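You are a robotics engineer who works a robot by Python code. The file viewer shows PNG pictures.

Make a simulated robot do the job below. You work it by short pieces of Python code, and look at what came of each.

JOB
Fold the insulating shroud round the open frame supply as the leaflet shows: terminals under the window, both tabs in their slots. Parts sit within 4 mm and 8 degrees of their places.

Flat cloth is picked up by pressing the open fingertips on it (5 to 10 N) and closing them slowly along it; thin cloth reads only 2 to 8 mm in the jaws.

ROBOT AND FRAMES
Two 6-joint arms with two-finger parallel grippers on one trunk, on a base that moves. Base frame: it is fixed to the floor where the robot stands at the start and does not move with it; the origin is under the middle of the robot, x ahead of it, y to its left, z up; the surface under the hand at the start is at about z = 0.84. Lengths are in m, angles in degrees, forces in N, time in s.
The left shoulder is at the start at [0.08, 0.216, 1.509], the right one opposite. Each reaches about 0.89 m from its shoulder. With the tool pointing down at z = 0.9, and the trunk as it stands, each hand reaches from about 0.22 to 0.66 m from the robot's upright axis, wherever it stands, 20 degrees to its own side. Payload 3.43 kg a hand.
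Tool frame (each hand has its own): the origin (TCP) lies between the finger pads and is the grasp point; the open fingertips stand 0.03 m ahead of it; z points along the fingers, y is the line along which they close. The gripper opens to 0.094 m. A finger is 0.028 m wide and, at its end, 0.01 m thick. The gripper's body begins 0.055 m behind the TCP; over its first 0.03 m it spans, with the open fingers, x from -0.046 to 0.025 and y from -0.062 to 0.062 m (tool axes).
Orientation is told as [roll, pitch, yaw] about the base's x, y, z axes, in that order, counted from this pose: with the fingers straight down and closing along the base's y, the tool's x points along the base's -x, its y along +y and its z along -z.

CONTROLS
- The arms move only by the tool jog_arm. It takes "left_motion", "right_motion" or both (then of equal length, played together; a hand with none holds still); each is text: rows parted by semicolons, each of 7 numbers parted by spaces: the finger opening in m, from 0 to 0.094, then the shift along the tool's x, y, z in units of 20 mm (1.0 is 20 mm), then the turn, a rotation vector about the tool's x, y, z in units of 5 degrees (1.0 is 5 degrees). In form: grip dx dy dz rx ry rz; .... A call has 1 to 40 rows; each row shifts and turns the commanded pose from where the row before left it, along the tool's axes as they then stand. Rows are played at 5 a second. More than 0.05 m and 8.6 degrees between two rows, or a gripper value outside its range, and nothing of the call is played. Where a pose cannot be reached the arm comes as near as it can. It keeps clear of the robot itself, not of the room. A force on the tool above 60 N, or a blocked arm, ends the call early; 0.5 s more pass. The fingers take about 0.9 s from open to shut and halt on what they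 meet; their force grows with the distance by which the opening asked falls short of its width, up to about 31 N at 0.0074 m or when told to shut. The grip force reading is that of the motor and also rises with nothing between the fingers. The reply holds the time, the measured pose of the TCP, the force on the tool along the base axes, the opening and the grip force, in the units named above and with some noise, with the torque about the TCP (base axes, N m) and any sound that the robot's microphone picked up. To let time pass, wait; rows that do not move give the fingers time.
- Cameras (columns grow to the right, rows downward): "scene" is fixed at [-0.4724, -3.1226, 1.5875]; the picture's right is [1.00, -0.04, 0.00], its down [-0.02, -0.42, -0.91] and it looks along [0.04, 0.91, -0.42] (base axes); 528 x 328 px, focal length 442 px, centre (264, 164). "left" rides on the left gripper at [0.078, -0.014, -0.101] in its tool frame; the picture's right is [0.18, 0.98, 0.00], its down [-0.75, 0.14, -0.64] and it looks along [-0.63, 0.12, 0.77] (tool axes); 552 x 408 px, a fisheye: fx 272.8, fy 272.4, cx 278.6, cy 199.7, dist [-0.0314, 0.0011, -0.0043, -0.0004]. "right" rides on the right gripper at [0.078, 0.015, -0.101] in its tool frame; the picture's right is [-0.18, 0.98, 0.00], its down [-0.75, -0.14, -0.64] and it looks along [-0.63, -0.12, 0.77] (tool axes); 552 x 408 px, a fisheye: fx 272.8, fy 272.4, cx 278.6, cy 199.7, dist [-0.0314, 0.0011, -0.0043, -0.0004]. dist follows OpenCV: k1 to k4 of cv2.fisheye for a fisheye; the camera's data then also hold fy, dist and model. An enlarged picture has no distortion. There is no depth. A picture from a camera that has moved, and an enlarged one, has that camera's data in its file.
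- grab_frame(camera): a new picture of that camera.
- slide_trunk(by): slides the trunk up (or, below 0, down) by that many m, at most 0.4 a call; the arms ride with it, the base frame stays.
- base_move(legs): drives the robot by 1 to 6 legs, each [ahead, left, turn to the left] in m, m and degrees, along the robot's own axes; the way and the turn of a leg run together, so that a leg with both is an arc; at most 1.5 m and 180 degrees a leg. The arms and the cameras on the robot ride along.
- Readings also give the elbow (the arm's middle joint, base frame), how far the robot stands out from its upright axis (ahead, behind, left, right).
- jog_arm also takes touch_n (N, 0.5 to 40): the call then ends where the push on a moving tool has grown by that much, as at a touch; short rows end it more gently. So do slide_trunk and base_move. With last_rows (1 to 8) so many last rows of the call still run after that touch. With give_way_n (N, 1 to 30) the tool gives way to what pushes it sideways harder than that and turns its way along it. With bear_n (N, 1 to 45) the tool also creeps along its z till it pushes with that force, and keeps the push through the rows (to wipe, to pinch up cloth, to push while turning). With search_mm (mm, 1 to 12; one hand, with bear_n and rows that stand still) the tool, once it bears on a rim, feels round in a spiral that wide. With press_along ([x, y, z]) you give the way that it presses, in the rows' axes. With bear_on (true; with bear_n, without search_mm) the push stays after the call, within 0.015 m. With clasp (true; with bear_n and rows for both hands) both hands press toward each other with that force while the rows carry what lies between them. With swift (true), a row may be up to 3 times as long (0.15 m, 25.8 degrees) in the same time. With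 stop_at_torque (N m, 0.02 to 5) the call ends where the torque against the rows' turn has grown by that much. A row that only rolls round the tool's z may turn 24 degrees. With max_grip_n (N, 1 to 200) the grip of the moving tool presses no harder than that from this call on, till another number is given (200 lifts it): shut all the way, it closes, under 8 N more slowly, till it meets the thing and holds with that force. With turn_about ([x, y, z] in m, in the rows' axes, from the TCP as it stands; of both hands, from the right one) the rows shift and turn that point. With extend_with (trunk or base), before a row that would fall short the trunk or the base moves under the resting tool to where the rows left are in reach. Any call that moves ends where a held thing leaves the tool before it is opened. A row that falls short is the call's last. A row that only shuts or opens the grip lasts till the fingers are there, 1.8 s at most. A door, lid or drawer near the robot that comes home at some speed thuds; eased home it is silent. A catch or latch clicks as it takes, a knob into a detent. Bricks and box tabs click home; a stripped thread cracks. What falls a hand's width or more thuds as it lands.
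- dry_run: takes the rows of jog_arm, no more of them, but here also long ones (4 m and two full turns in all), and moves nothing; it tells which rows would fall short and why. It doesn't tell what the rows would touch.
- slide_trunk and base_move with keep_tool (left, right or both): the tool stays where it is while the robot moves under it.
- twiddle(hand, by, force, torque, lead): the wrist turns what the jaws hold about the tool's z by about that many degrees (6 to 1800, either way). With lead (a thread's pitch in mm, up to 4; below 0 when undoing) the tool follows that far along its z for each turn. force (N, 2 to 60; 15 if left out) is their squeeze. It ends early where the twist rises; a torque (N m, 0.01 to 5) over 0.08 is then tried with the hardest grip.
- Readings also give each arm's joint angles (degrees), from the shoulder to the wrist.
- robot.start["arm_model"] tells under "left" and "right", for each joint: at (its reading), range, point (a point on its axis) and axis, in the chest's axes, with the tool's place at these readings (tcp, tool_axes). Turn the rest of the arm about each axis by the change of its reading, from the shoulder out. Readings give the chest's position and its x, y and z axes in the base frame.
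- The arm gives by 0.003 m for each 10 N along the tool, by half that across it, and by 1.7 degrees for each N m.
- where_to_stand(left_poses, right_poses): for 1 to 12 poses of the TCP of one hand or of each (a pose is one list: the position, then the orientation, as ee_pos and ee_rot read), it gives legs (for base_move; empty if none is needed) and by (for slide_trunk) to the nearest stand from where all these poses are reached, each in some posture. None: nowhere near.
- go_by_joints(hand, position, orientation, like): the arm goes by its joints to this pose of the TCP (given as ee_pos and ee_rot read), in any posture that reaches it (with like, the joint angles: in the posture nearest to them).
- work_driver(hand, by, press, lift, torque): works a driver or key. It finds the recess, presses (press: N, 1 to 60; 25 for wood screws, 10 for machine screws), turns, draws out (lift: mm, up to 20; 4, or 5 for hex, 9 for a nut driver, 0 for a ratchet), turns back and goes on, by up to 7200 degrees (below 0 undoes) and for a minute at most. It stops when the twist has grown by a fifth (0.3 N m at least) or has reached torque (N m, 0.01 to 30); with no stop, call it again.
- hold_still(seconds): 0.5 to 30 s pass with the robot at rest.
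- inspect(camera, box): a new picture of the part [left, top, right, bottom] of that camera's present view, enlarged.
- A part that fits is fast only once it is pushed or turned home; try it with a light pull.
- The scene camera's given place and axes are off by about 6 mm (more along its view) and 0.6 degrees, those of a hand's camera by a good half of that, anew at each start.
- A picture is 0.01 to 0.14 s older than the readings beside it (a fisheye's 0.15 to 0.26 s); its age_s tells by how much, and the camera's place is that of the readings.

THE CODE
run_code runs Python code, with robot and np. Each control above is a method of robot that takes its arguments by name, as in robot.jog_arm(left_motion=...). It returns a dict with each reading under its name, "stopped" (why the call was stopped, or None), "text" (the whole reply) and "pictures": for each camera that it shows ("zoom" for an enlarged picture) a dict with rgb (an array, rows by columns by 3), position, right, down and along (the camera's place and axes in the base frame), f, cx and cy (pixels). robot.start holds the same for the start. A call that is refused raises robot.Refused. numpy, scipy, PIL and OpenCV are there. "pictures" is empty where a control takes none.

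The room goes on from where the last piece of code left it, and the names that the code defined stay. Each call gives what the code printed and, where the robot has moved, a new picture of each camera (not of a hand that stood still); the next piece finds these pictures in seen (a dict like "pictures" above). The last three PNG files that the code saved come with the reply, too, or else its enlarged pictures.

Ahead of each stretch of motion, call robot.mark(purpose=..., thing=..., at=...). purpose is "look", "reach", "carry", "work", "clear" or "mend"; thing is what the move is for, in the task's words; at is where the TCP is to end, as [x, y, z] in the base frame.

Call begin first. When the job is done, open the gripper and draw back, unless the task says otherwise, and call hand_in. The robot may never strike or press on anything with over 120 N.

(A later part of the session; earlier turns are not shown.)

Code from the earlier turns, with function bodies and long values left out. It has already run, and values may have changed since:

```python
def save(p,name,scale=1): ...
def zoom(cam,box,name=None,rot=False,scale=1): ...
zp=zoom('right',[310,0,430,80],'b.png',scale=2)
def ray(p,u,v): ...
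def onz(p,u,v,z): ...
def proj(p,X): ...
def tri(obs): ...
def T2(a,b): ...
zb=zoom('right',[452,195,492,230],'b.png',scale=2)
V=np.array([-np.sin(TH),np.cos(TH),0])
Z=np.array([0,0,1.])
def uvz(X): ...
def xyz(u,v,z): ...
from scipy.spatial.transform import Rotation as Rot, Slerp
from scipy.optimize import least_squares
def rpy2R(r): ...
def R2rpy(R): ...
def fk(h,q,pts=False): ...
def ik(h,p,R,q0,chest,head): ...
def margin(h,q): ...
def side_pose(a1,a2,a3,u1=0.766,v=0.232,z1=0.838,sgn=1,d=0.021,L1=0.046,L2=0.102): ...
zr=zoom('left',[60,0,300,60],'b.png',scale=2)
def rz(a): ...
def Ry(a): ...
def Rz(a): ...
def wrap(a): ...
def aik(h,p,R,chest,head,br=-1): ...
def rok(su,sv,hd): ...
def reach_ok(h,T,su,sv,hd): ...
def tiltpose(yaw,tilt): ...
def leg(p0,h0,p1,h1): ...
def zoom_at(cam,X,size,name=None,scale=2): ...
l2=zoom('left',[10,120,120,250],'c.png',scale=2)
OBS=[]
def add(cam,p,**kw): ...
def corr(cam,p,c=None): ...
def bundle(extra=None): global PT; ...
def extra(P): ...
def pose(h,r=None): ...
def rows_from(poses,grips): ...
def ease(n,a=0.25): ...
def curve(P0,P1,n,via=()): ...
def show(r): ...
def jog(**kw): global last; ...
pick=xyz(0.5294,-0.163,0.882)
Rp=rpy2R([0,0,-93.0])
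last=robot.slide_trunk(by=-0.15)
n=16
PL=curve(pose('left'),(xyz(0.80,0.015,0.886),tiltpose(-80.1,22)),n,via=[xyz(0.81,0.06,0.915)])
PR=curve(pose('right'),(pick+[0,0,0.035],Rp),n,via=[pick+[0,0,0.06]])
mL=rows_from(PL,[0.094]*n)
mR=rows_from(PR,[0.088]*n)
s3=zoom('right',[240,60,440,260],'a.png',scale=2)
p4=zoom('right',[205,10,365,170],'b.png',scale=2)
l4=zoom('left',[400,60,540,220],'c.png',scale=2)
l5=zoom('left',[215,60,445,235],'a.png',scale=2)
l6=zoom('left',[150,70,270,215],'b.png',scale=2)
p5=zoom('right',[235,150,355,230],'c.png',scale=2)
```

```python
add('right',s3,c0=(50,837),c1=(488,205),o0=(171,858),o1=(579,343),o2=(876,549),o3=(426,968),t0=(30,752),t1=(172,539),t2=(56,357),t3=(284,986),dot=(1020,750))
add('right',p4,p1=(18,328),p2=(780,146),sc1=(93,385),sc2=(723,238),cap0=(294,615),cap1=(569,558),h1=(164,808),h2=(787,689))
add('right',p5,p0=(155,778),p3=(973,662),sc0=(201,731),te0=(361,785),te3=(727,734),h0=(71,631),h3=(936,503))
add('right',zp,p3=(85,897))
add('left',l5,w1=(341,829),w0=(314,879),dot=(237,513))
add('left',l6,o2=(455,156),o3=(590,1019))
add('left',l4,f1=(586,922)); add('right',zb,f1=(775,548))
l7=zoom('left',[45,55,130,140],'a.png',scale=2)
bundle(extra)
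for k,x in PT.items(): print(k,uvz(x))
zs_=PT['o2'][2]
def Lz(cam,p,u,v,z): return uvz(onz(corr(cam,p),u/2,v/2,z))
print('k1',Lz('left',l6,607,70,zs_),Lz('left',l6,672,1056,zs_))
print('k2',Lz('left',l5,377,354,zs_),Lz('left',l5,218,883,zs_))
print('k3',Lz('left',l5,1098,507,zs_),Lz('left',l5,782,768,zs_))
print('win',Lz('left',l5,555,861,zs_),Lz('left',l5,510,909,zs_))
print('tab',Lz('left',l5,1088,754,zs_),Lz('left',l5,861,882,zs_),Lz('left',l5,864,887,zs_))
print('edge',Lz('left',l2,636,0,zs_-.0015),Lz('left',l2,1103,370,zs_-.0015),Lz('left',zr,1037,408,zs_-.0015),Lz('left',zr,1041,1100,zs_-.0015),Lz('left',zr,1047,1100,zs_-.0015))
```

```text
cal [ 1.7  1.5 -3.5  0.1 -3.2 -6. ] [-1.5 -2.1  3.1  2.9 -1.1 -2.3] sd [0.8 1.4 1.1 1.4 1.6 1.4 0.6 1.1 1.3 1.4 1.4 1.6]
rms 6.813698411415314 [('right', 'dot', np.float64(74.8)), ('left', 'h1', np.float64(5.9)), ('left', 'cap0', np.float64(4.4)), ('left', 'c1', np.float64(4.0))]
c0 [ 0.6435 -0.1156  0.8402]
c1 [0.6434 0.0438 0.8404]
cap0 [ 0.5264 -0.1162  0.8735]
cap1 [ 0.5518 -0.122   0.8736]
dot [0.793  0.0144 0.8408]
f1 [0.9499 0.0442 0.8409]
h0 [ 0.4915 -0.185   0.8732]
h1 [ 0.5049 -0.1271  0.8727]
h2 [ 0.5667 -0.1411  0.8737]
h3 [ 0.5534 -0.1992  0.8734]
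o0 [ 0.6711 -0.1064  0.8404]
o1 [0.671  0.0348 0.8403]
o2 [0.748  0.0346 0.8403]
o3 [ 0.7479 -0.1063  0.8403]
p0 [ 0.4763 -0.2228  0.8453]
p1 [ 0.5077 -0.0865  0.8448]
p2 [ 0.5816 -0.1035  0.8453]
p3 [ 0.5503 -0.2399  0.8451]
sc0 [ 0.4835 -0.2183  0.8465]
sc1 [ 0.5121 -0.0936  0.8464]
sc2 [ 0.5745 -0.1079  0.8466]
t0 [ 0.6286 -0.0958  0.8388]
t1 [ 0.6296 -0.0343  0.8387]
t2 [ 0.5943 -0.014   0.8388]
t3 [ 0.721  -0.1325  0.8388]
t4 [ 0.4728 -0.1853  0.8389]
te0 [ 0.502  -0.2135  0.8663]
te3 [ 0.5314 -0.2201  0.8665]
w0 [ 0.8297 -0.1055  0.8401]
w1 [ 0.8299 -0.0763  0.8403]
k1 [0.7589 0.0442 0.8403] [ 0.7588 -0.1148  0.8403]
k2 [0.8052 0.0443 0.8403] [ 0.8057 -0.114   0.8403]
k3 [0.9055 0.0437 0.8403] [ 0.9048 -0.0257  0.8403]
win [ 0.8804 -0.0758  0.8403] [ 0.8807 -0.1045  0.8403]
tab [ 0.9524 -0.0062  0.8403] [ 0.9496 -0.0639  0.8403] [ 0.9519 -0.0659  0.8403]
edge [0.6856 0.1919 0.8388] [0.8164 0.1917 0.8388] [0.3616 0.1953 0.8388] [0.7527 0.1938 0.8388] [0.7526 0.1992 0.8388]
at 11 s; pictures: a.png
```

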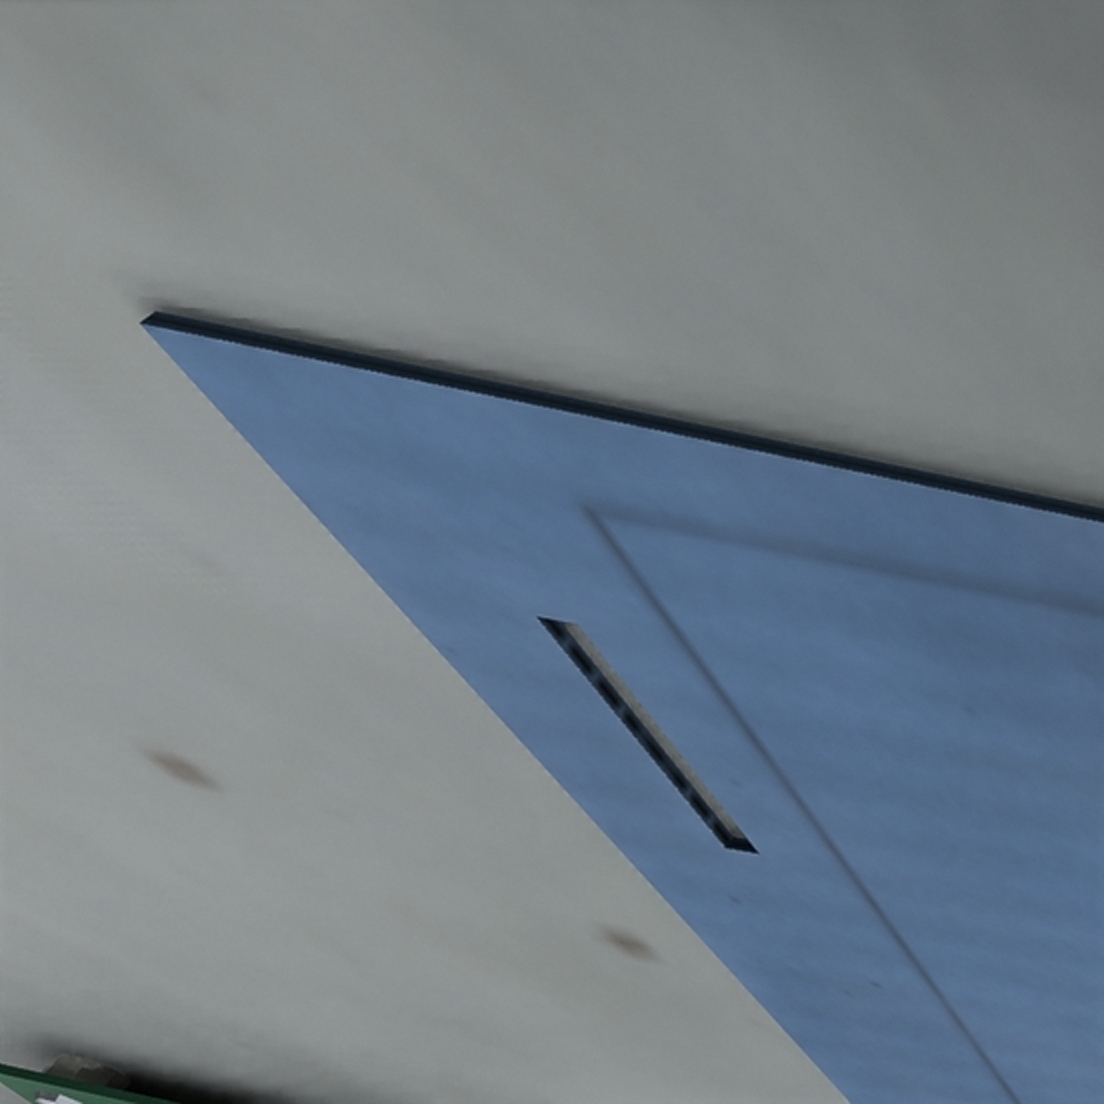

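```python
OBS=[o for o in OBS if not(o[1] is s3 and o[2]=='dot')]
add('left',l7,c1=(141,322),o1=(585,508),t2=(178,769),t1=(627,943))
bundle(extra); zs_=PT['o2'][2]
print([ (k,uvz(PT[k])) for k in ('c0','c1','o1','o2','f1')]); print('slot',[Lz('left',l7,*q,zs_) for q in [(537,616),(577,624),(758,854),(726,848)]],'k1',Lz('left',l6,607,70,zs_),'k2',Lz('left',l5,377,354,zs_),'k3',Lz('left',l5,1098,507,zs_))
cen=np.mean([PT[k] for k in('p0','p1','p2','p3')],axis=0); d=PT['p1']-PT['p0']+PT['p2']-PT['p3']; yawS=np.degrees(np.arctan2(d[1],d[0]))-180; print(uvz(cen),yawS)
pick=np.r_[cen[:2],0.881]; Rp=rpy2R([0,0,yawS]); Rd=tiltpose(-79.8,22)
robot.mark(purpose='reach',thing='open frame supply and insulating shroud',at=pick.round(3).tolist())
n=5
jog(left_motion=rows_from(curve(pose('left'),(xyz(0.798,0.004,0.8765),Rd),n),[0.094]*n),right_motion=rows_from(curve(pose('right'),(pick,Rp),n),[0.08]*n))
```

```text
cal [ 1.9  0.8 -3.  -1.5 -3.8 -6. ] [-1.6 -2.2  3.3  3.7 -0.8 -1.1] sd [0.8 1.3 1.  1.3 1.5 1.2 0.5 1.  1.3 1.4 1.3 1.5]
rms 1.2549844887441903 [('left', 'h1', np.float64(6.1)), ('left', 'cap0', np.float64(4.4)), ('left', 'c1', np.float64(4.1)), ('left', 'cap1', np.float64(3.2))]
[('c0', array([ 0.6436, -0.1155,  0.8399])), ('c1', array([0.6436, 0.0441, 0.84  ])), ('o1', array([0.6711, 0.035 , 0.8403])), ('o2', array([0.7484, 0.0348, 0.8402])), ('f1', array([0.9497, 0.0439, 0.8403]))]
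slot [array([0.6568, 0.0212, 0.8402]), array([0.6604, 0.0212, 0.8402]), array([ 0.6602, -0.0088,  0.8402]), array([ 0.6568, -0.0087,  0.8402])] k1 [0.7592 0.0443 0.8402] k2 [0.8053 0.0444 0.8402] k3 [0.9051 0.0438 0.8402]
[ 0.529  -0.163   0.8448] -92.8010301821483
t 12.5 stopped None chest z 1.3574
left uvz [0.7984 0.0045 0.8774] rot [0.0, -21.9, -79.7] F(uvz) [ 0.44 -0.38 -0.4 ] M [ 0.041  0.003 -0.02 ] w 0.0937 g 0.1 q [-21.0, 48.3, 0.0, 34.2, 8.3, -62.1, -22.7]
right uvz [ 0.5284 -0.1623  0.8824] rot [-0.1, 0.2, -93.0] F(uvz) [ 0.2  -0.04  0.3 ] M [ 0.012  0.008 -0.01 ] w 0.0801 g 0.1 q [14.7, 42.2, 0.0, 49.6, 0.0, -92.0, 39.6]
  > left joints allow a turn about the tool's z of: [150.0, -190.0]
  > right joints allow a turn about the tool's z of: [130.0, -210.0]
at 13 s; pictures: scene, right, left
```

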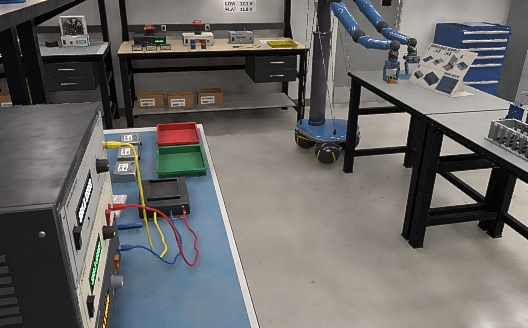

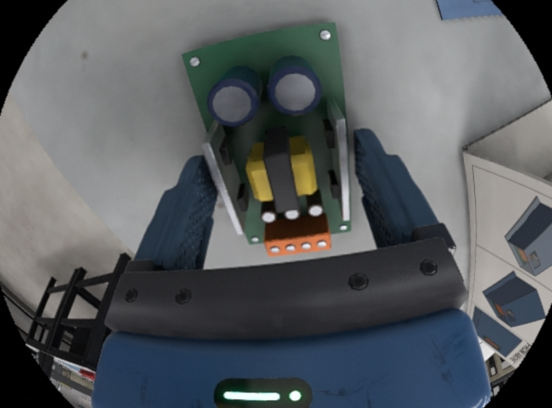

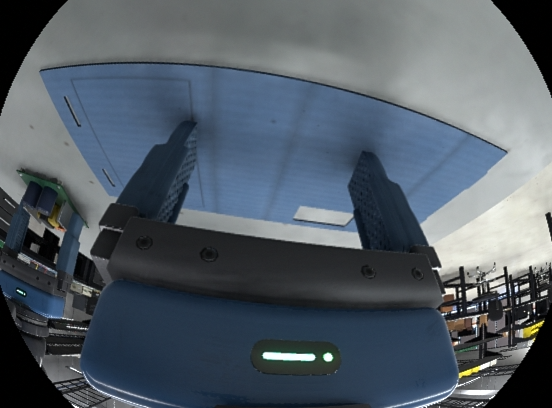

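```python
print(robot.grab_frame(camera='left').keys())
def still(g,n): return '; '.join([f'{g} 0 0 0 0 0 0']*n)
def lin(R,steps,g): 
    return '; '.join(' '.join(f'{x:.4f}' for x in [g,*(R.T@np.array(s)/0.02),0,0,0]) for s in steps)
jog(right_motion=still(0.0,1))
robot.mark(purpose='work',thing='insulating shroud: slide it to the table edge to get a grip',at=xyz(0.798,0.181,0.873).round(3).tolist())
Rl=pose('left')[1]
jog(left_motion=lin(Rl,[-0.002*Z,0*Z,0*Z,0*Z]+[V*s for s in (0.002,0.004,0.006,0.006,0.006)],0.094),bear_n=5,press_along=(Rl.T@-Z).round(4).tolist())
```

```text
dict_keys(['stopped', 'text', 'taken', 'pictures'])
t 13.8 stopped None chest z 1.3574
left uvz [0.798  0.0049 0.8774] rot [0.0, -21.9, -79.7] F(uvz) [1.01 0.53 0.7 ] M [ 0.021  0.006 -0.01 ] w 0.0937 g 0.0 q [-21.0, 48.2, 0.0, 34.2, 8.3, -62.1, -22.6]
right uvz [ 0.5284 -0.162   0.882 ] rot [-0.1, -0.2, -93.0] F(uvz) [-0.49  1.21  1.4 ] M [-0.15   0.068 -0.04 ] w 0.0636 g 31.0 q [14.6, 42.0, 0.0, 49.9, -0.2, -91.8, 39.7]
  > left_mean force: [0.21, -0.03, -0.08]
  > right_mean force: [-0.11, 0.27, 0.37]
  > right joints allow a turn about the tool's z of: [130.0, -210.0]
t 16.1 stopped None chest z 1.3574
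left uvz [0.7987 0.0272 0.8744] rot [-0.1, -22.4, -79.7] F(uvz) [ 0.36 -3.62  5.9 ] M [-0.108  0.019  0.04 ] w 0.0937 g 0.0 q [-20.3, 41.1, 0.0, 47.5, 8.4, -67.7, -22.6]
right uvz [ 0.5283 -0.1621  0.882 ] rot [-0.1, -0.2, -93.0] F(uvz) [-0.14  0.33  0.2 ] M [-0.084 -0.015  0.04 ] w 0.0636 g 30.8 q [14.6, 42.0, 0.0, 49.8, -0.2, -91.7, 39.7]
  > left joints allow a turn about the tool's z of: [150.0, -190.0]
at 16 s; pictures: scene, right, left
```

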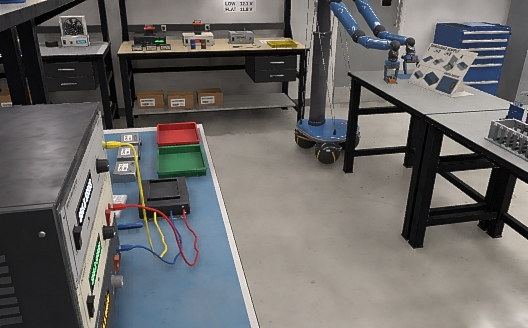

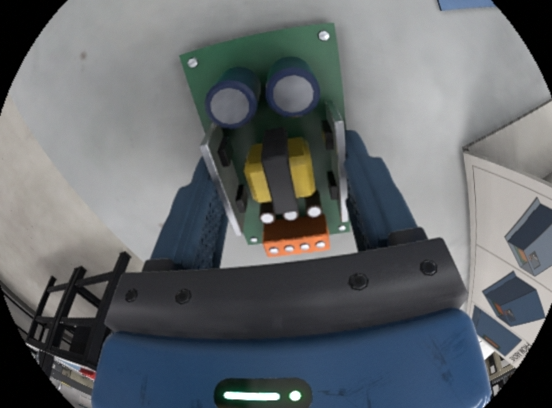

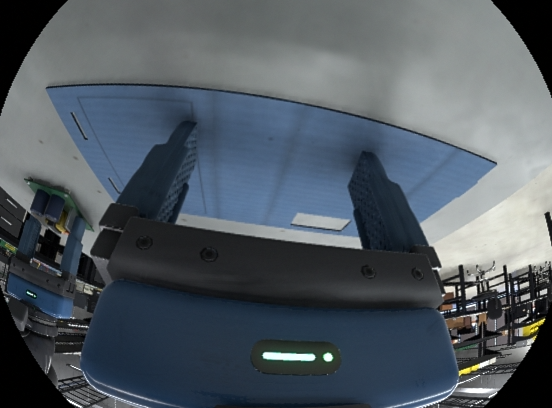

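```python
z1=zoom('right',[420,0,500,30],'a.png',scale=2)
z2=zoom('left',[40,70,130,150],'b.png',scale=2)
p=seen['left']
print(uvz(onz(corr('left',p),46,88,zs_)),uvz(onz(corr('left',p),497,164,zs_)))
```

```text
[0.6438 0.0506 0.8402] [0.9519 0.0517 0.8402]
at 16 s; pictures: a.png, b.png
```

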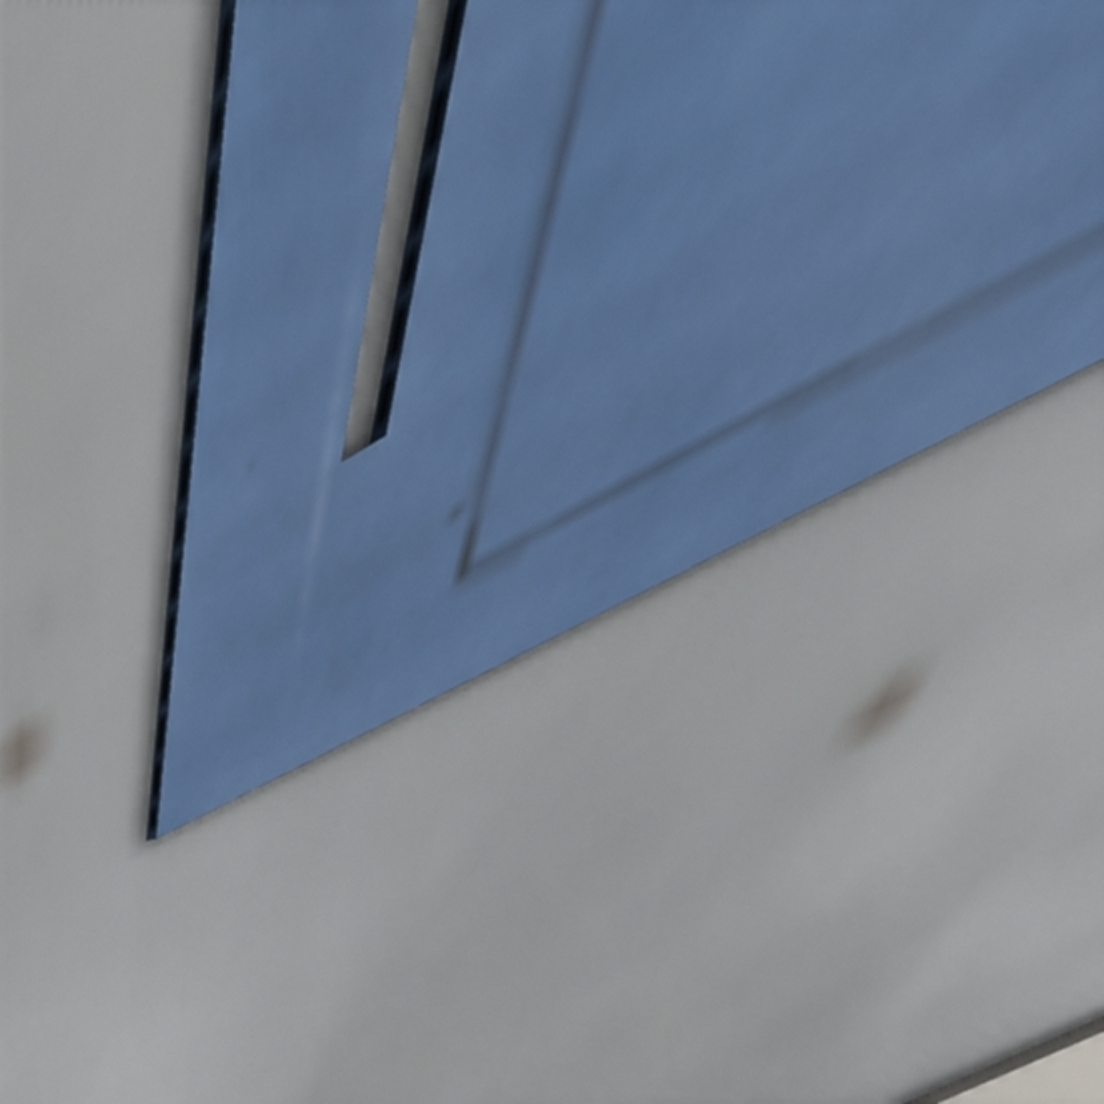

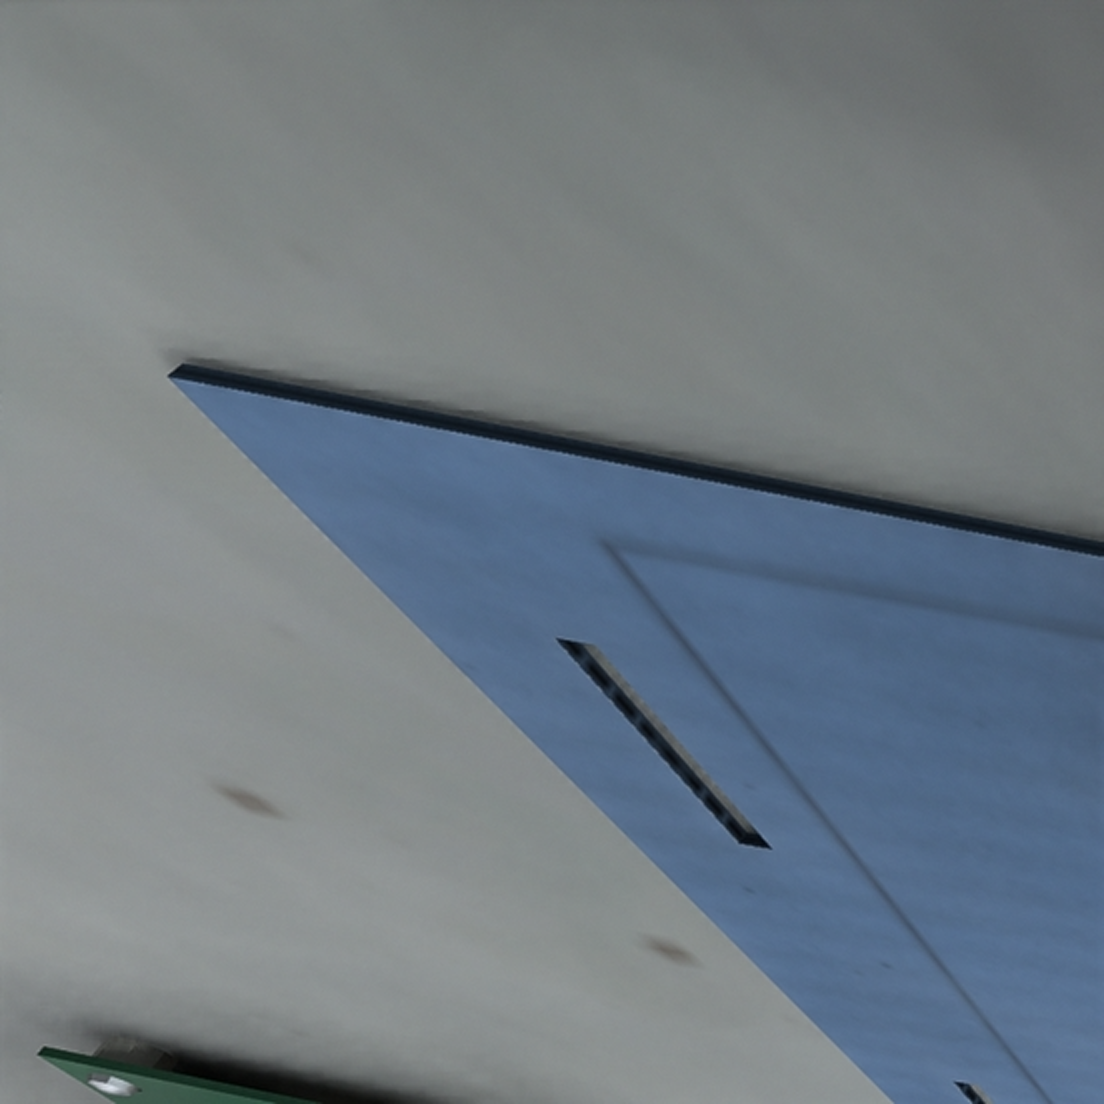

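```python
print(Lz('left',z2,167,376,zs_),Lz('right',z1,158,838,zs_))
jog(left_motion=lin(Rl,[0*Z,0*Z]+[V*s for s in (0.002,0.003,0.003,0.002)],0.094),bear_n=9,press_along=(Rl.T@-Z).round(4).tolist())
z2=zoom('left',[40,70,130,150],'b.png',scale=2)
```

```text
[0.6425 0.0502 0.8402] [ 0.6436 -0.1099  0.8402]
t 17.8 stopped None chest z 1.3584
left uvz [0.7989 0.0369 0.8739] rot [0.1, -22.7, -79.6] F(uvz) [ 0.25 -5.94  8.1 ] M [-0.179  0.022  0.04 ] w 0.0937 g 0.1 q [-19.9, 38.8, 0.0, 51.5, 8.6, -69.3, -22.8]
right uvz [ 0.528  -0.1621  0.8819] rot [-0.1, -0.2, -92.9] F(uvz) [0.88 0.35 0.9 ] M [-0.144  0.158 -0.03 ] w 0.0636 g 30.7 q [14.6, 42.0, 0.0, 49.8, -0.2, -91.7, 39.7]
  > left joints allow a turn about the tool's z of: [150.0, -190.0]
at 18 s; pictures: scene, left, b.png
```

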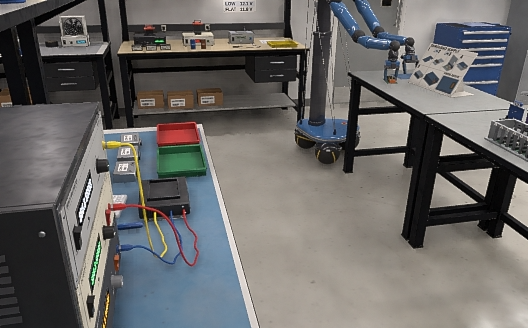

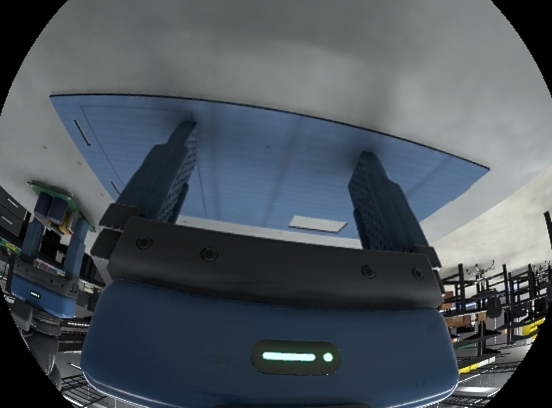

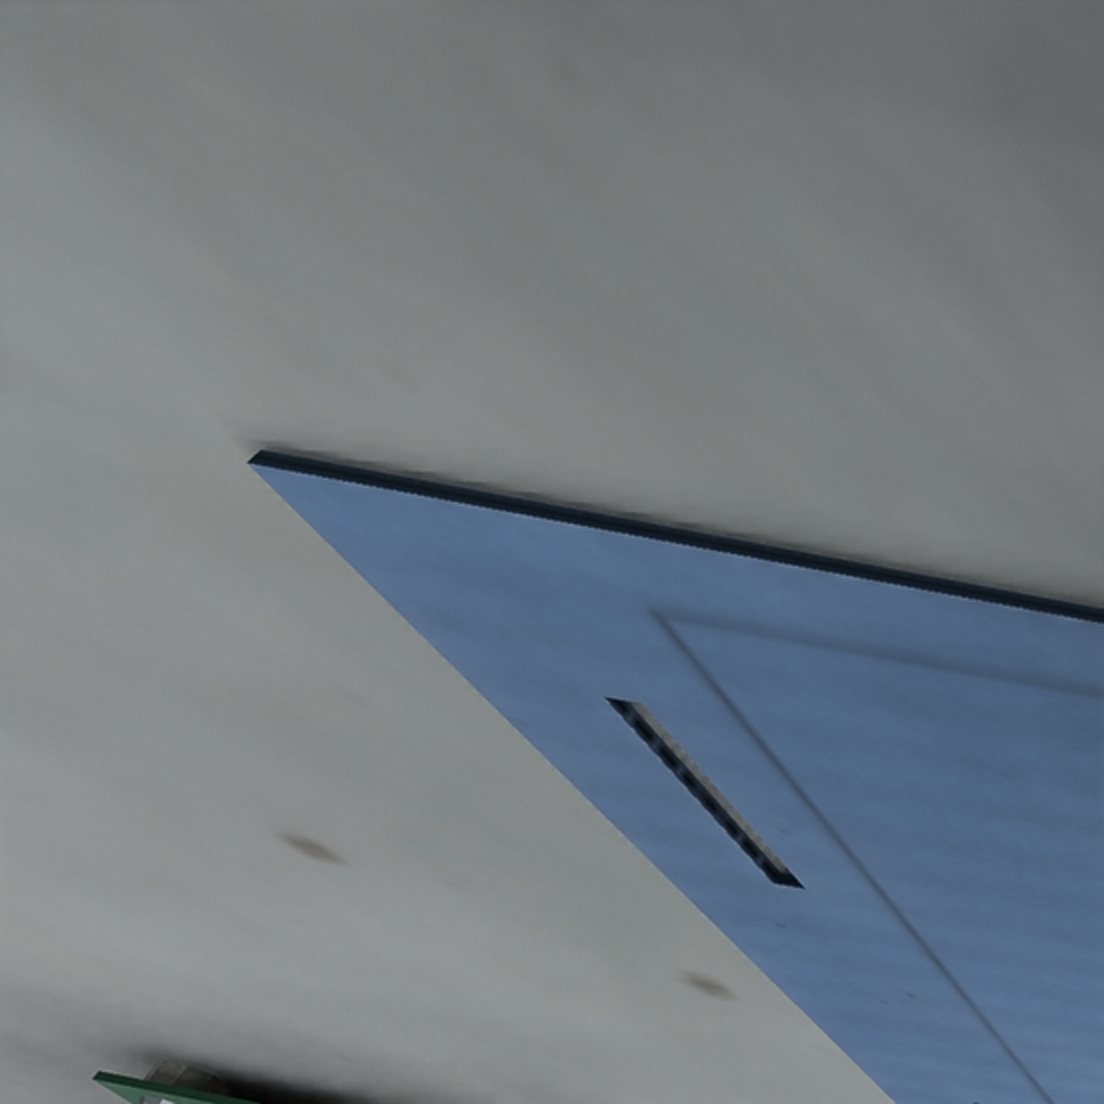

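```python
print('c1',Lz('left',z2,247,461,zs_),'o1',Lz('left',z2,652,610,zs_))
z3=zoom('left',[420,130,500,200],'a.png',scale=2)
z4=zoom('right',[175,15,375,255],'b.png',scale=2)
z5=zoom('right',[420,0,500,30],'c.png',scale=2)
ch=np.array(last['chest position']); ax=np.array(last['chest axes']); HD=np.degrees(np.arctan2(ax[0][1],ax[0][0])); print(ch,HD)
def hand_pts(p,R,w=0.03):
    L=[(sx*0.014,sy*(w/2+0.01),0.03) for sx in(1,-1) for sy in (1,-1)]+[(x,y,z) for x in(-0.046,0.025) for y in(-.062,.062) for z in (-0.055,-0.1)]+[(0.1,-0.03,-0.1),(0.1,0.03,-0.1)]
    return np.array([uvz(p+R@np.array(l)) for l in L])
pg,Rg=side_pose(0,0,0,u1=0.759,v=0.275,z1=0.8395,L2=0.1)
qg=aik('left',pg,Rg,ch,HD,1)
qa=aik('left',xyz(0.85,0.20,0.93),tiltpose(-79.8,75),ch,HD,-1); print(qa,qg)
for s in np.linspace(0,1,11):
    p,R=fk('left',qa+(qg-qa)*s); p=ch+Rz(HD)@p; R=Rz(HD)@R; H=hand_pts(p,R); ov=H[H[:,1]<0.21]
    print(uvz(p),uvz(R[:,2]).round(2),ov[:,2].min().round(3) if len(ov) else None)
```

```text
c1 [0.6424 0.051  0.8402] o1 [0.6699 0.0417 0.8402]
[0.2682 0.6257 1.3584] -38.62222728186558
[  4.7396   0.9569   0.      93.2307  66.1192 -49.3606 -70.7551] [ 21.9748  11.2469   0.      53.0892 -77.6352  65.9794 151.6958]
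[0.8501 0.2001 0.9302] [ 0.   -0.97 -0.26] 0.909
[0.9158 0.2193 0.893 ] [ 0.27 -0.89 -0.36] 0.866
[0.974  0.2479 0.874 ] [ 0.5  -0.78 -0.38] 0.881
[1.0199 0.2768 0.8721] [ 0.67 -0.67 -0.31] None
[1.0505 0.2985 0.8825] [ 0.78 -0.6  -0.19] None
[1.0645 0.3083 0.8979] [ 0.81 -0.59 -0.04] None
[1.0622 0.3058 0.9101] [ 0.76 -0.65  0.09] None
[1.0447 0.2944 0.9123] [ 0.64 -0.75  0.17] None
[1.0142 0.2804 0.9007] [ 0.47 -0.87  0.17] None
[0.9736 0.2715 0.8752] [ 0.25 -0.96  0.11] None
[0.9261 0.2749 0.8395] [ 0. -1.  0.] None
at 18 s; pictures: a.png, b.png, c.png
```

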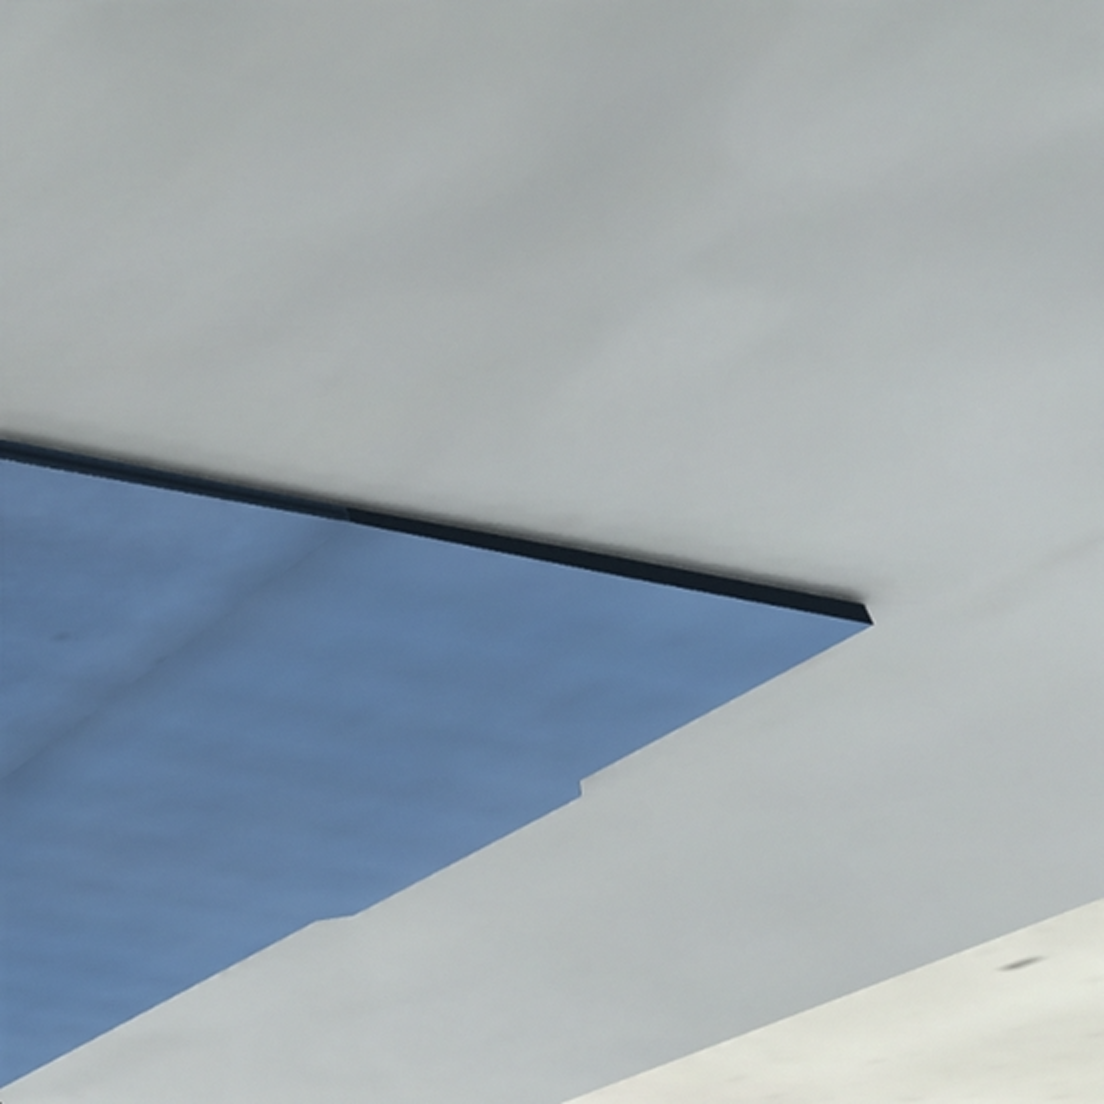

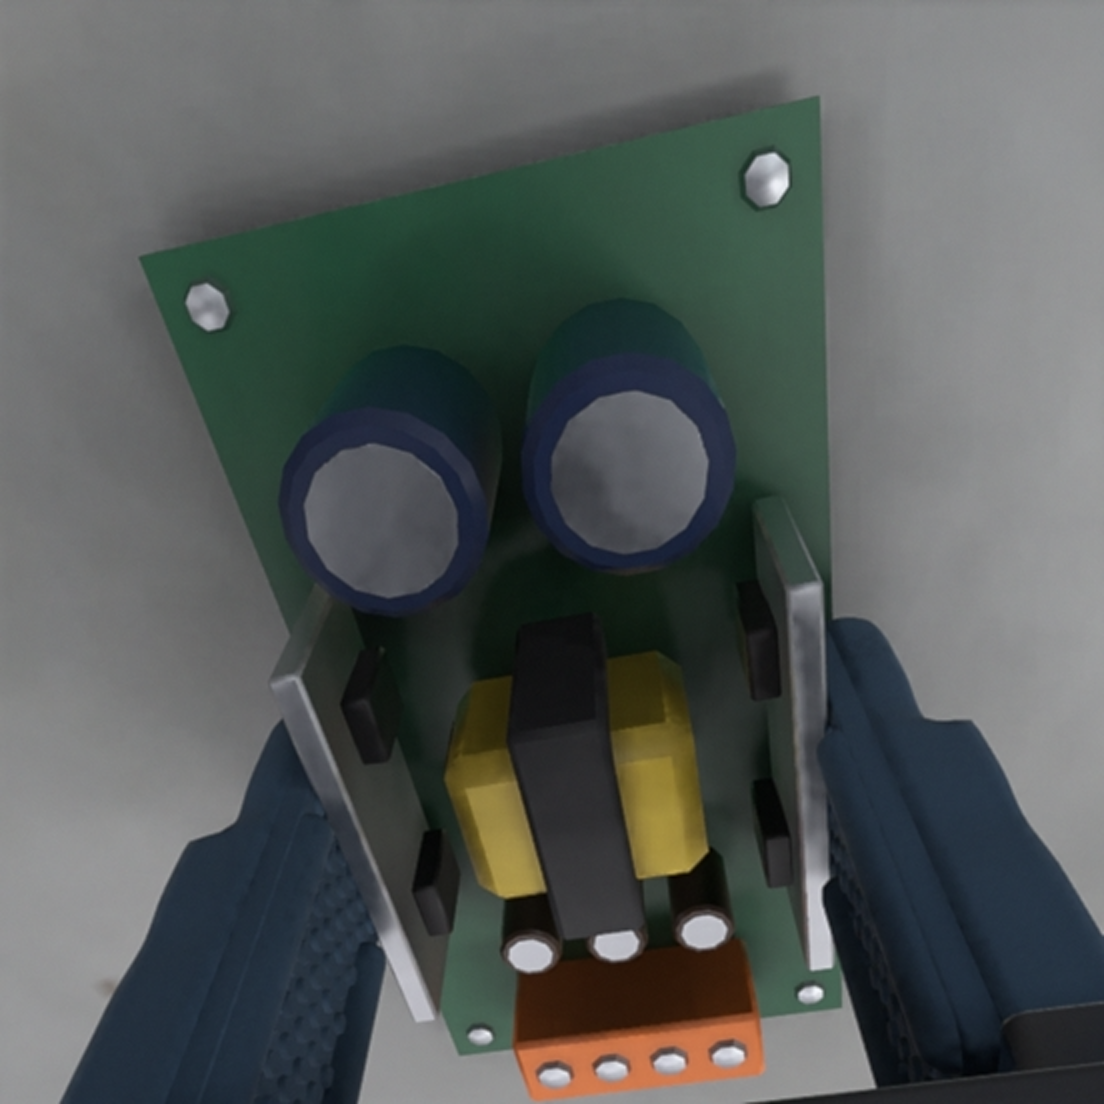

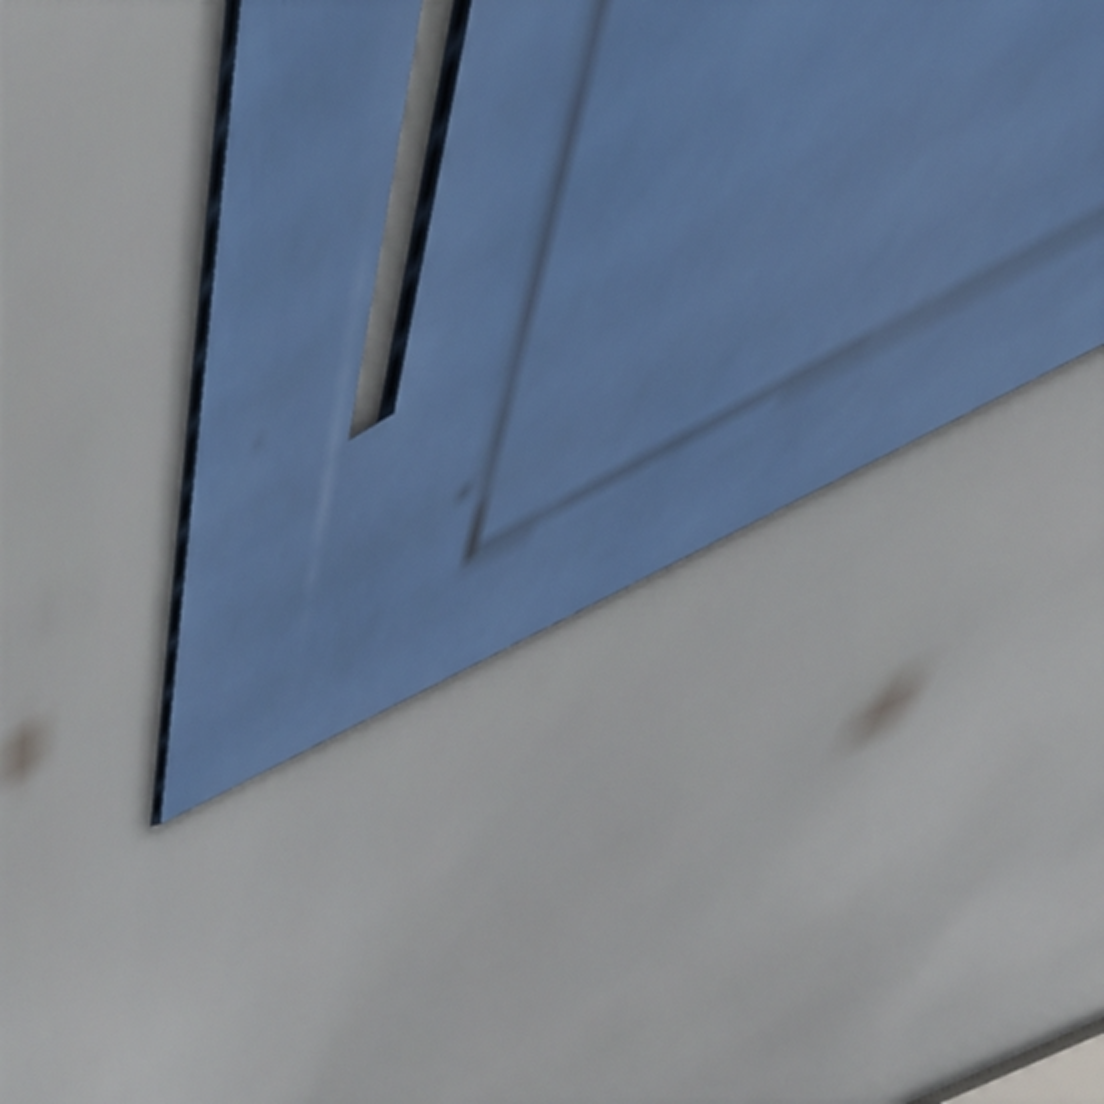

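```python
print('k3',Lz('left',z3,351,522,zs_),'f1',Lz('left',z3,873,625,zs_),'c0',Lz('right',z5,161,824,zs_),'o0',Lz('right',z5,471,556,zs_))
zb_=0.8448
Pc=np.array([onz(corr('right',z4),u/2,v/2,zb_) for u,v in [(459,1054),(139,257),(819,96),(841,1007)]]); print([uvz(x) for x in Pc])
pR,RR=pose('right'); cenS=Pc.mean(0); d=Pc[1]-Pc[0]+Pc[2]-Pc[3]; yS=np.degrees(np.arctan2(d[1],d[0]))-180
offS=RR.T@(cenS-pR); print('offset in tool',offS,'yaw',yS,last['right_ee_rot'])
def wfk(h,q): p,R=fk(h,q); return ch+Rz(HD)@p,Rz(HD)@R
p0,R0l=pose('left'); q0=aik('left',p0,R0l,ch,HD,-1)
pg=xyz(0.926,0.275,0.905); qg=aik('left',pg,Rg,ch,HD,1); print(q0,qg)
n=30; PL=[]; q=q0.copy(); via=xyz(0.86,0.15,0.98)
for s in ease(n,0.15):
    pt=(1-s)**2*p0+2*s*(1-s)*via+s*s*pg; qq=q0+(qg-q0)*s
    def f(x): qq[[0,1,3]]=x; return wfk('left',qq)[0]-pt
    sol=least_squares(f,q[[0,1,3]]); f(sol.x); q=qq.copy(); PL.append(wfk('left',q)); H=hand_pts(*PL[-1],w=0.094-0.07*s)
    print(q.round(0),uvz(pt).round(3),H[:,2].min().round(3),H[:,0].min().round(3))
PL[0]=(p0,R0l); PL[-1]=(pg,Rg)
print(max(np.degrees(Rot.from_matrix(a[1].T@b[1]).magnitude()) for a,b in zip(PL[:-1],PL[1:])))
gl=[0.094]*3+list(np.linspace(0.094,0.024,10))+[0.024]*(n-13)
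mL=rows_from(PL,gl)
FP=[side_pose(*a,u1=0.759,v=0.233,z1=0.8395,L2=0.1) for a in [(0,0,0),(45,0,0),(90,0,0),(90,30,0),(90,60,0),(90,90,0),(90,90,45),(90,90,90)]]
print(robot.dry_run(left_motion=rows_from(PL+FP,gl+[0.02]*len(FP)))['text'])
```

```text
k3 [0.9071 0.0513 0.8402] f1 [0.9525 0.0508 0.8402] c0 [ 0.6435 -0.1085  0.8402] o0 [ 0.6714 -0.099   0.8402]
[array([ 0.4747, -0.2225,  0.8448]), array([ 0.5056, -0.0859,  0.8448]), array([ 0.58  , -0.1029,  0.8448]), array([ 0.5486, -0.2398,  0.8448])]
offset in tool [-0.0007 -0.0006  0.0371] yaw -92.63991822302839 [-0.1, -0.2, -92.9]
[-19.8354  38.8481   0.      51.2336   8.4765 -68.9463 -22.6944] [ 21.9748   5.6135   0.      73.464  -84.5215  63.6767 167.7955]
[-20.  39.   0.  51.   8. -69. -23.] [0.799 0.037 0.874] 0.841 0.736
[-20.  36.   0.  55.   8. -68. -21.] [0.8   0.039 0.876] 0.841 0.734
[-20.  33.   0.  61.   6. -66. -18.] [0.802 0.042 0.879] 0.844 0.731
[-20.  29.   0.  67.   4. -62. -13.] [0.805 0.048 0.884] 0.848 0.727
[-21.  24.   0.  73.   1. -58.  -7.] [0.809 0.056 0.89 ] 0.855 0.724
[-21.  21.   0.  78.  -3. -53.   0.] [0.814 0.064 0.897] 0.863 0.722
[-21.  17.   0.  81.  -6. -48.   8.] [0.818 0.073 0.903] 0.873 0.722
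[-21.  15.   0.  83. -10. -43.  15.] [0.823 0.082 0.909] 0.878 0.723
[-21.  12.   0.  85. -13. -38.  22.] [0.828 0.091 0.914] 0.874 0.724
[-20.  10.   0.  86. -17. -33.  29.] [0.833 0.099 0.918] 0.867 0.725
[-20.   8.   0.  87. -20. -28.  36.] [0.837 0.108 0.922] 0.861 0.726
[-19.   6.   0.  87. -24. -23.  44.] [0.842 0.117 0.926] 0.855 0.727
[-18.   5.   0.  88. -27. -18.  51.] [0.847 0.126 0.929] 0.851 0.73
[-17.   3.   0.  87. -31. -13.  58.] [0.852 0.135 0.931] 0.847 0.732
[-15.   2.   0.  87. -34.  -8.  65.] [0.856 0.144 0.933] 0.845 0.736
[-13.   1.   0.  87. -38.  -3.  73.] [0.861 0.153 0.935] 0.843 0.739
[-11.   1.   0.  86. -42.   2.  80.] [0.866 0.162 0.936] 0.841 0.742
[ -9.   0.   0.  85. -45.   7.  87.] [0.871 0.171 0.936] 0.841 0.746
[ -6.  -0.   0.  85. -49.  12.  94.] [0.876 0.18  0.936] 0.841 0.75
[ -4.  -1.   0.  84. -52.  17. 101.] [0.881 0.189 0.935] 0.841 0.754
[ -1.  -1.   0.  83. -56.  23. 109.] [0.886 0.199 0.934] 0.842 0.759
[  2.  -1.   0.  82. -59.  28. 116.] [0.89  0.208 0.932] 0.843 0.764
[  5.  -0.   0.  81. -63.  33. 123.] [0.895 0.217 0.93 ] 0.845 0.769
[  8.   0.   0.  80. -66.  38. 130.] [0.9   0.226 0.927] 0.848 0.776
[ 11.   1.   0.  79. -70.  43. 138.] [0.905 0.236 0.924] 0.848 0.783
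[ 13.   2.   0.  78. -73.  48. 145.] [0.91  0.245 0.92 ] 0.846 0.791
[ 16.   3.   0.  77. -77.  53. 152.] [0.915 0.254 0.916] 0.844 0.8
[ 19.   4.   0.  76. -80.  57. 158.] [0.92  0.263 0.912] 0.843 0.81
[ 20.   5.   0.  75. -82.  60. 163.] [0.923 0.269 0.909] 0.843 0.818
[ 21.   5.   0.  74. -84.  63. 166.] [0.925 0.273 0.906] 0.843 0.823
[ 22.   6.   0.  73. -85.  64. 168.] [0.926 0.275 0.905] 0.843 0.826
8.162273574646928
left hand would fall short: row 16, 17, 18, 19, 20, 21, 22, 36, 37, 38 (row 16: the arm can't take that pose from this posture; short by 0.008 m and 4.0 degrees; another posture of the arm reaches the last pose; with extend_with the robot looks for a place from which the rows are in reach)
at 18 s; pictures: scene
```

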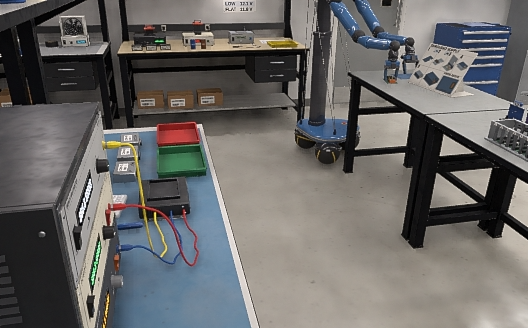

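```python
pg=xyz(0.927,0.275,0.875); qg=aik('left',pg,Rg,ch,HD,1); print(qg)
for t,tl in [((0.81,0.15,0.93),25),((0.82,0.2,0.94),25),((0.82,0.2,0.95),40),((0.85,0.24,0.93),25)]:
    qa=aik('left',xyz(*t),tiltpose(-79.8,tl),ch,HD,-1); print(t,tl,qa.round(0)); o=[]
    for s in np.linspace(0,1,11):
        p,R=wfk('left',qa+(qg-qa)*s); H=hand_pts(p,R); ov=H[(H[:,1]<0.215)&(H[:,0]<1.04)]
        o.append((*uvz(p).round(2).tolist(),float(ov[:,2].min().round(3)) if len(ov) else None))
    print(o)
```

```text
[ 22.0432   7.778    0.      64.9712 -81.488   64.5145 160.8209]
(0.81, 0.15, 0.93) 25 [-13.  20.   0.  92.  11. -90. -26.]
[(0.81, 0.15, 0.93, 0.897), (0.89, 0.15, 0.92, 0.888), (0.96, 0.17, 0.92, 0.892), (1.01, 0.18, 0.94, 0.904), (1.05, 0.2, 0.95, 0.968), (1.07, 0.22, 0.96, 0.983), (1.07, 0.23, 0.97, None), (1.05, 0.23, 0.96, None), (1.02, 0.24, 0.94, 0.918), (0.98, 0.25, 0.91, None), (0.93, 0.27, 0.87, None)]
(0.82, 0.2, 0.94) 25 [ -9.  15.   0. 101.  13. -95. -29.]
[(0.82, 0.2, 0.94, 0.907), (0.9, 0.2, 0.93, 0.896), (0.96, 0.21, 0.93, 0.901), (1.02, 0.23, 0.94, 0.918), (1.06, 0.24, 0.96, 0.974), (1.07, 0.25, 0.97, None), (1.07, 0.25, 0.98, None), (1.06, 0.25, 0.97, None), (1.02, 0.25, 0.95, None), (0.98, 0.26, 0.91, None), (0.93, 0.27, 0.87, None)]
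(0.82, 0.2, 0.95) 40 [ -5.   8.   0. 107.  22. -82. -32.]
[(0.82, 0.2, 0.95, 0.918), (0.9, 0.2, 0.94, 0.909), (0.96, 0.22, 0.94, 0.916), (1.02, 0.24, 0.95, 0.933), (1.05, 0.26, 0.97, None), (1.06, 0.27, 0.98, None), (1.06, 0.27, 0.98, None), (1.05, 0.26, 0.97, None), (1.02, 0.26, 0.95, None), (0.98, 0.26, 0.92, None), (0.93, 0.27, 0.87, None)]
(0.85, 0.24, 0.93) 25 [ -2.  12.   0. 103.  15. -95. -35.]
[(0.85, 0.24, 0.93, 0.909), (0.92, 0.24, 0.92, 0.9), (0.99, 0.25, 0.92, 0.908), (1.04, 0.27, 0.93, None), (1.07, 0.28, 0.95, None), (1.09, 0.28, 0.96, None), (1.09, 0.28, 0.97, None), (1.07, 0.27, 0.97, None), (1.03, 0.26, 0.95, None), (0.98, 0.26, 0.91, None), (0.93, 0.27, 0.87, None)]
at 18 s; pictures: none, as the robot has not moved
```

```python
Rpl=Rz(-79.7-yS)@RR; cT=xyz(0.7096,-0.0287,0.8448+0.0015); place=cT-Rpl@offS
robot.mark(purpose='carry',thing='open frame supply',at=place.round(3).tolist())
n=16
PL=curve((p0,R0l),(xyz(0.82,0.19,0.935),tiltpose(-79.8,28)),10,via=[p0+[0,0,0.05]]); PL+= [PL[-1]]*(n-10)
PR=curve((pR,RR),(place+[0,0,0.006],Rpl),n,via=[pR+xyz(0,0.01,0.05),place+xyz(-0.06,0,0.04)])
mL=rows_from(PL,[0.094]*3+list(np.linspace(0.094,0.024,7))+[0.024]*6); mR=rows_from(PR,[0.0]*n)
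dr=robot.dry_run(left_motion=mL,right_motion=mR)['text']; print(dr)
if dr.startswith('every'):
    jog(left_motion=mL,right_motion=mR)
```

```text
every row is in reach
t 19.8 stopped stopped in row 8 (right hand): the held thing left the tool; the commanded pose is now the measured one chest z 1.359
left uvz [0.8086 0.1219 0.9225] rot [-0.2, -25.9, -80.0] F(uvz) [ 0.76  0.27 -0.7 ] M [0.013 0.018 0.   ] w 0.0473 g 0.0 q [-14.4, 23.1, 0.0, 86.0, 11.7, -85.8, -25.5]
right uvz [ 0.581  -0.1086  0.9162] rot [-0.1, -0.3, -87.2] F(uvz) [-0.01 -0.61 -1.  ] M [-0.033 -0.014 -0.04 ] w 0.0003 g 19.7 q [7.5, 37.4, 0.0, 64.5, -0.2, -101.7, 41.1]
  > left joints allow a turn about the tool's z of: [140.0, -190.0]
  > right joints allow a turn about the tool's z of: [130.0, -210.0]
  > stopped in row 8 (right hand): the held thing left the tool; the commanded pose is now the measured one
at 20 s; pictures: scene, right, left
```

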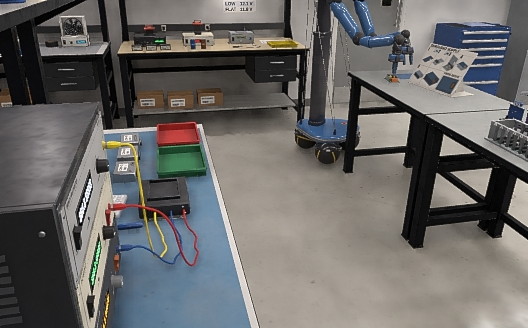

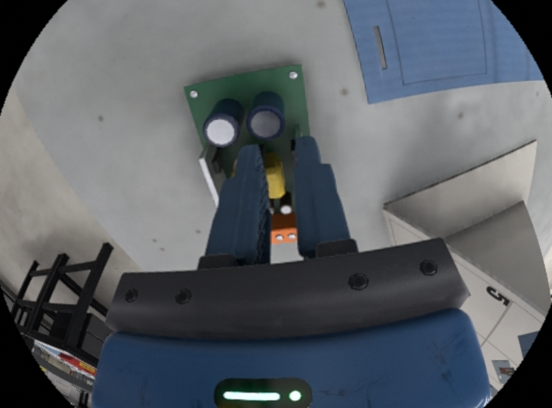

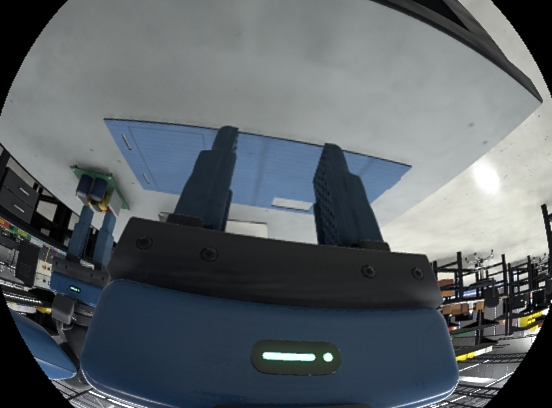

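```python
print(last['text'])
z1=zoom('scene',[378,52,418,86],'a.png',scale=2)
z2=zoom('right',[170,55,370,255],'b.png',scale=2)
z3=zoom('left',[60,155,140,260],'c.png',scale=2)
```

```text
t: 19.8
left_ee_pos: [0.7742, 0.2632, 0.9225]
left_ee_rot: [-0.2, -25.9, -80.0]
left_wrist_force: [0.7, 0.4, -0.7]
left_moment: [0.01, 0.02, 0.0]
left_gripper_width: 0.0473
left_grip_force: 0.0
left_joint angles: [-14.4, 23.1, 0.0, 86.0, 11.7, -85.8, -25.5]
left_elbow: [0.5748, 0.6016, 1.0399]
right_ee_pos: [0.591, -0.004, 0.9162]
right_ee_rot: [-0.1, -0.3, -87.2]
right_wrist_force: [0.1, -0.6, -1.0]
right_moment: [-0.03, -0.02, -0.04]
right_gripper_width: 0.0003
right_grip_force: 19.7
right_joint angles: [7.5, 37.4, 0.0, 64.5, -0.2, -101.7, 41.1]
right_elbow: [0.3718, 0.2267, 1.0913]
left joints allow a turn about the tool's z of: [140.0, -190.0]
right joints allow a turn about the tool's z of: [130.0, -210.0]
trunk travel left (down, up): [-0.69, 0.15]
robot x, y, heading: [0.2709, 0.6233, -38.3]
stands out: [0.697, 0.401, 0.371, 0.361]
chest position: [0.2699, 0.6241, 1.359]
chest axes: [[0.7813, -0.6242, -0.0007], [0.6242, 0.7813, 0.0006], [0.0001, -0.0009, 1.0]]
stopped in row 8 (right hand): the held thing left the tool; the commanded pose is now the measured one
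at 20 s; pictures: a.png, b.png, c.png
```

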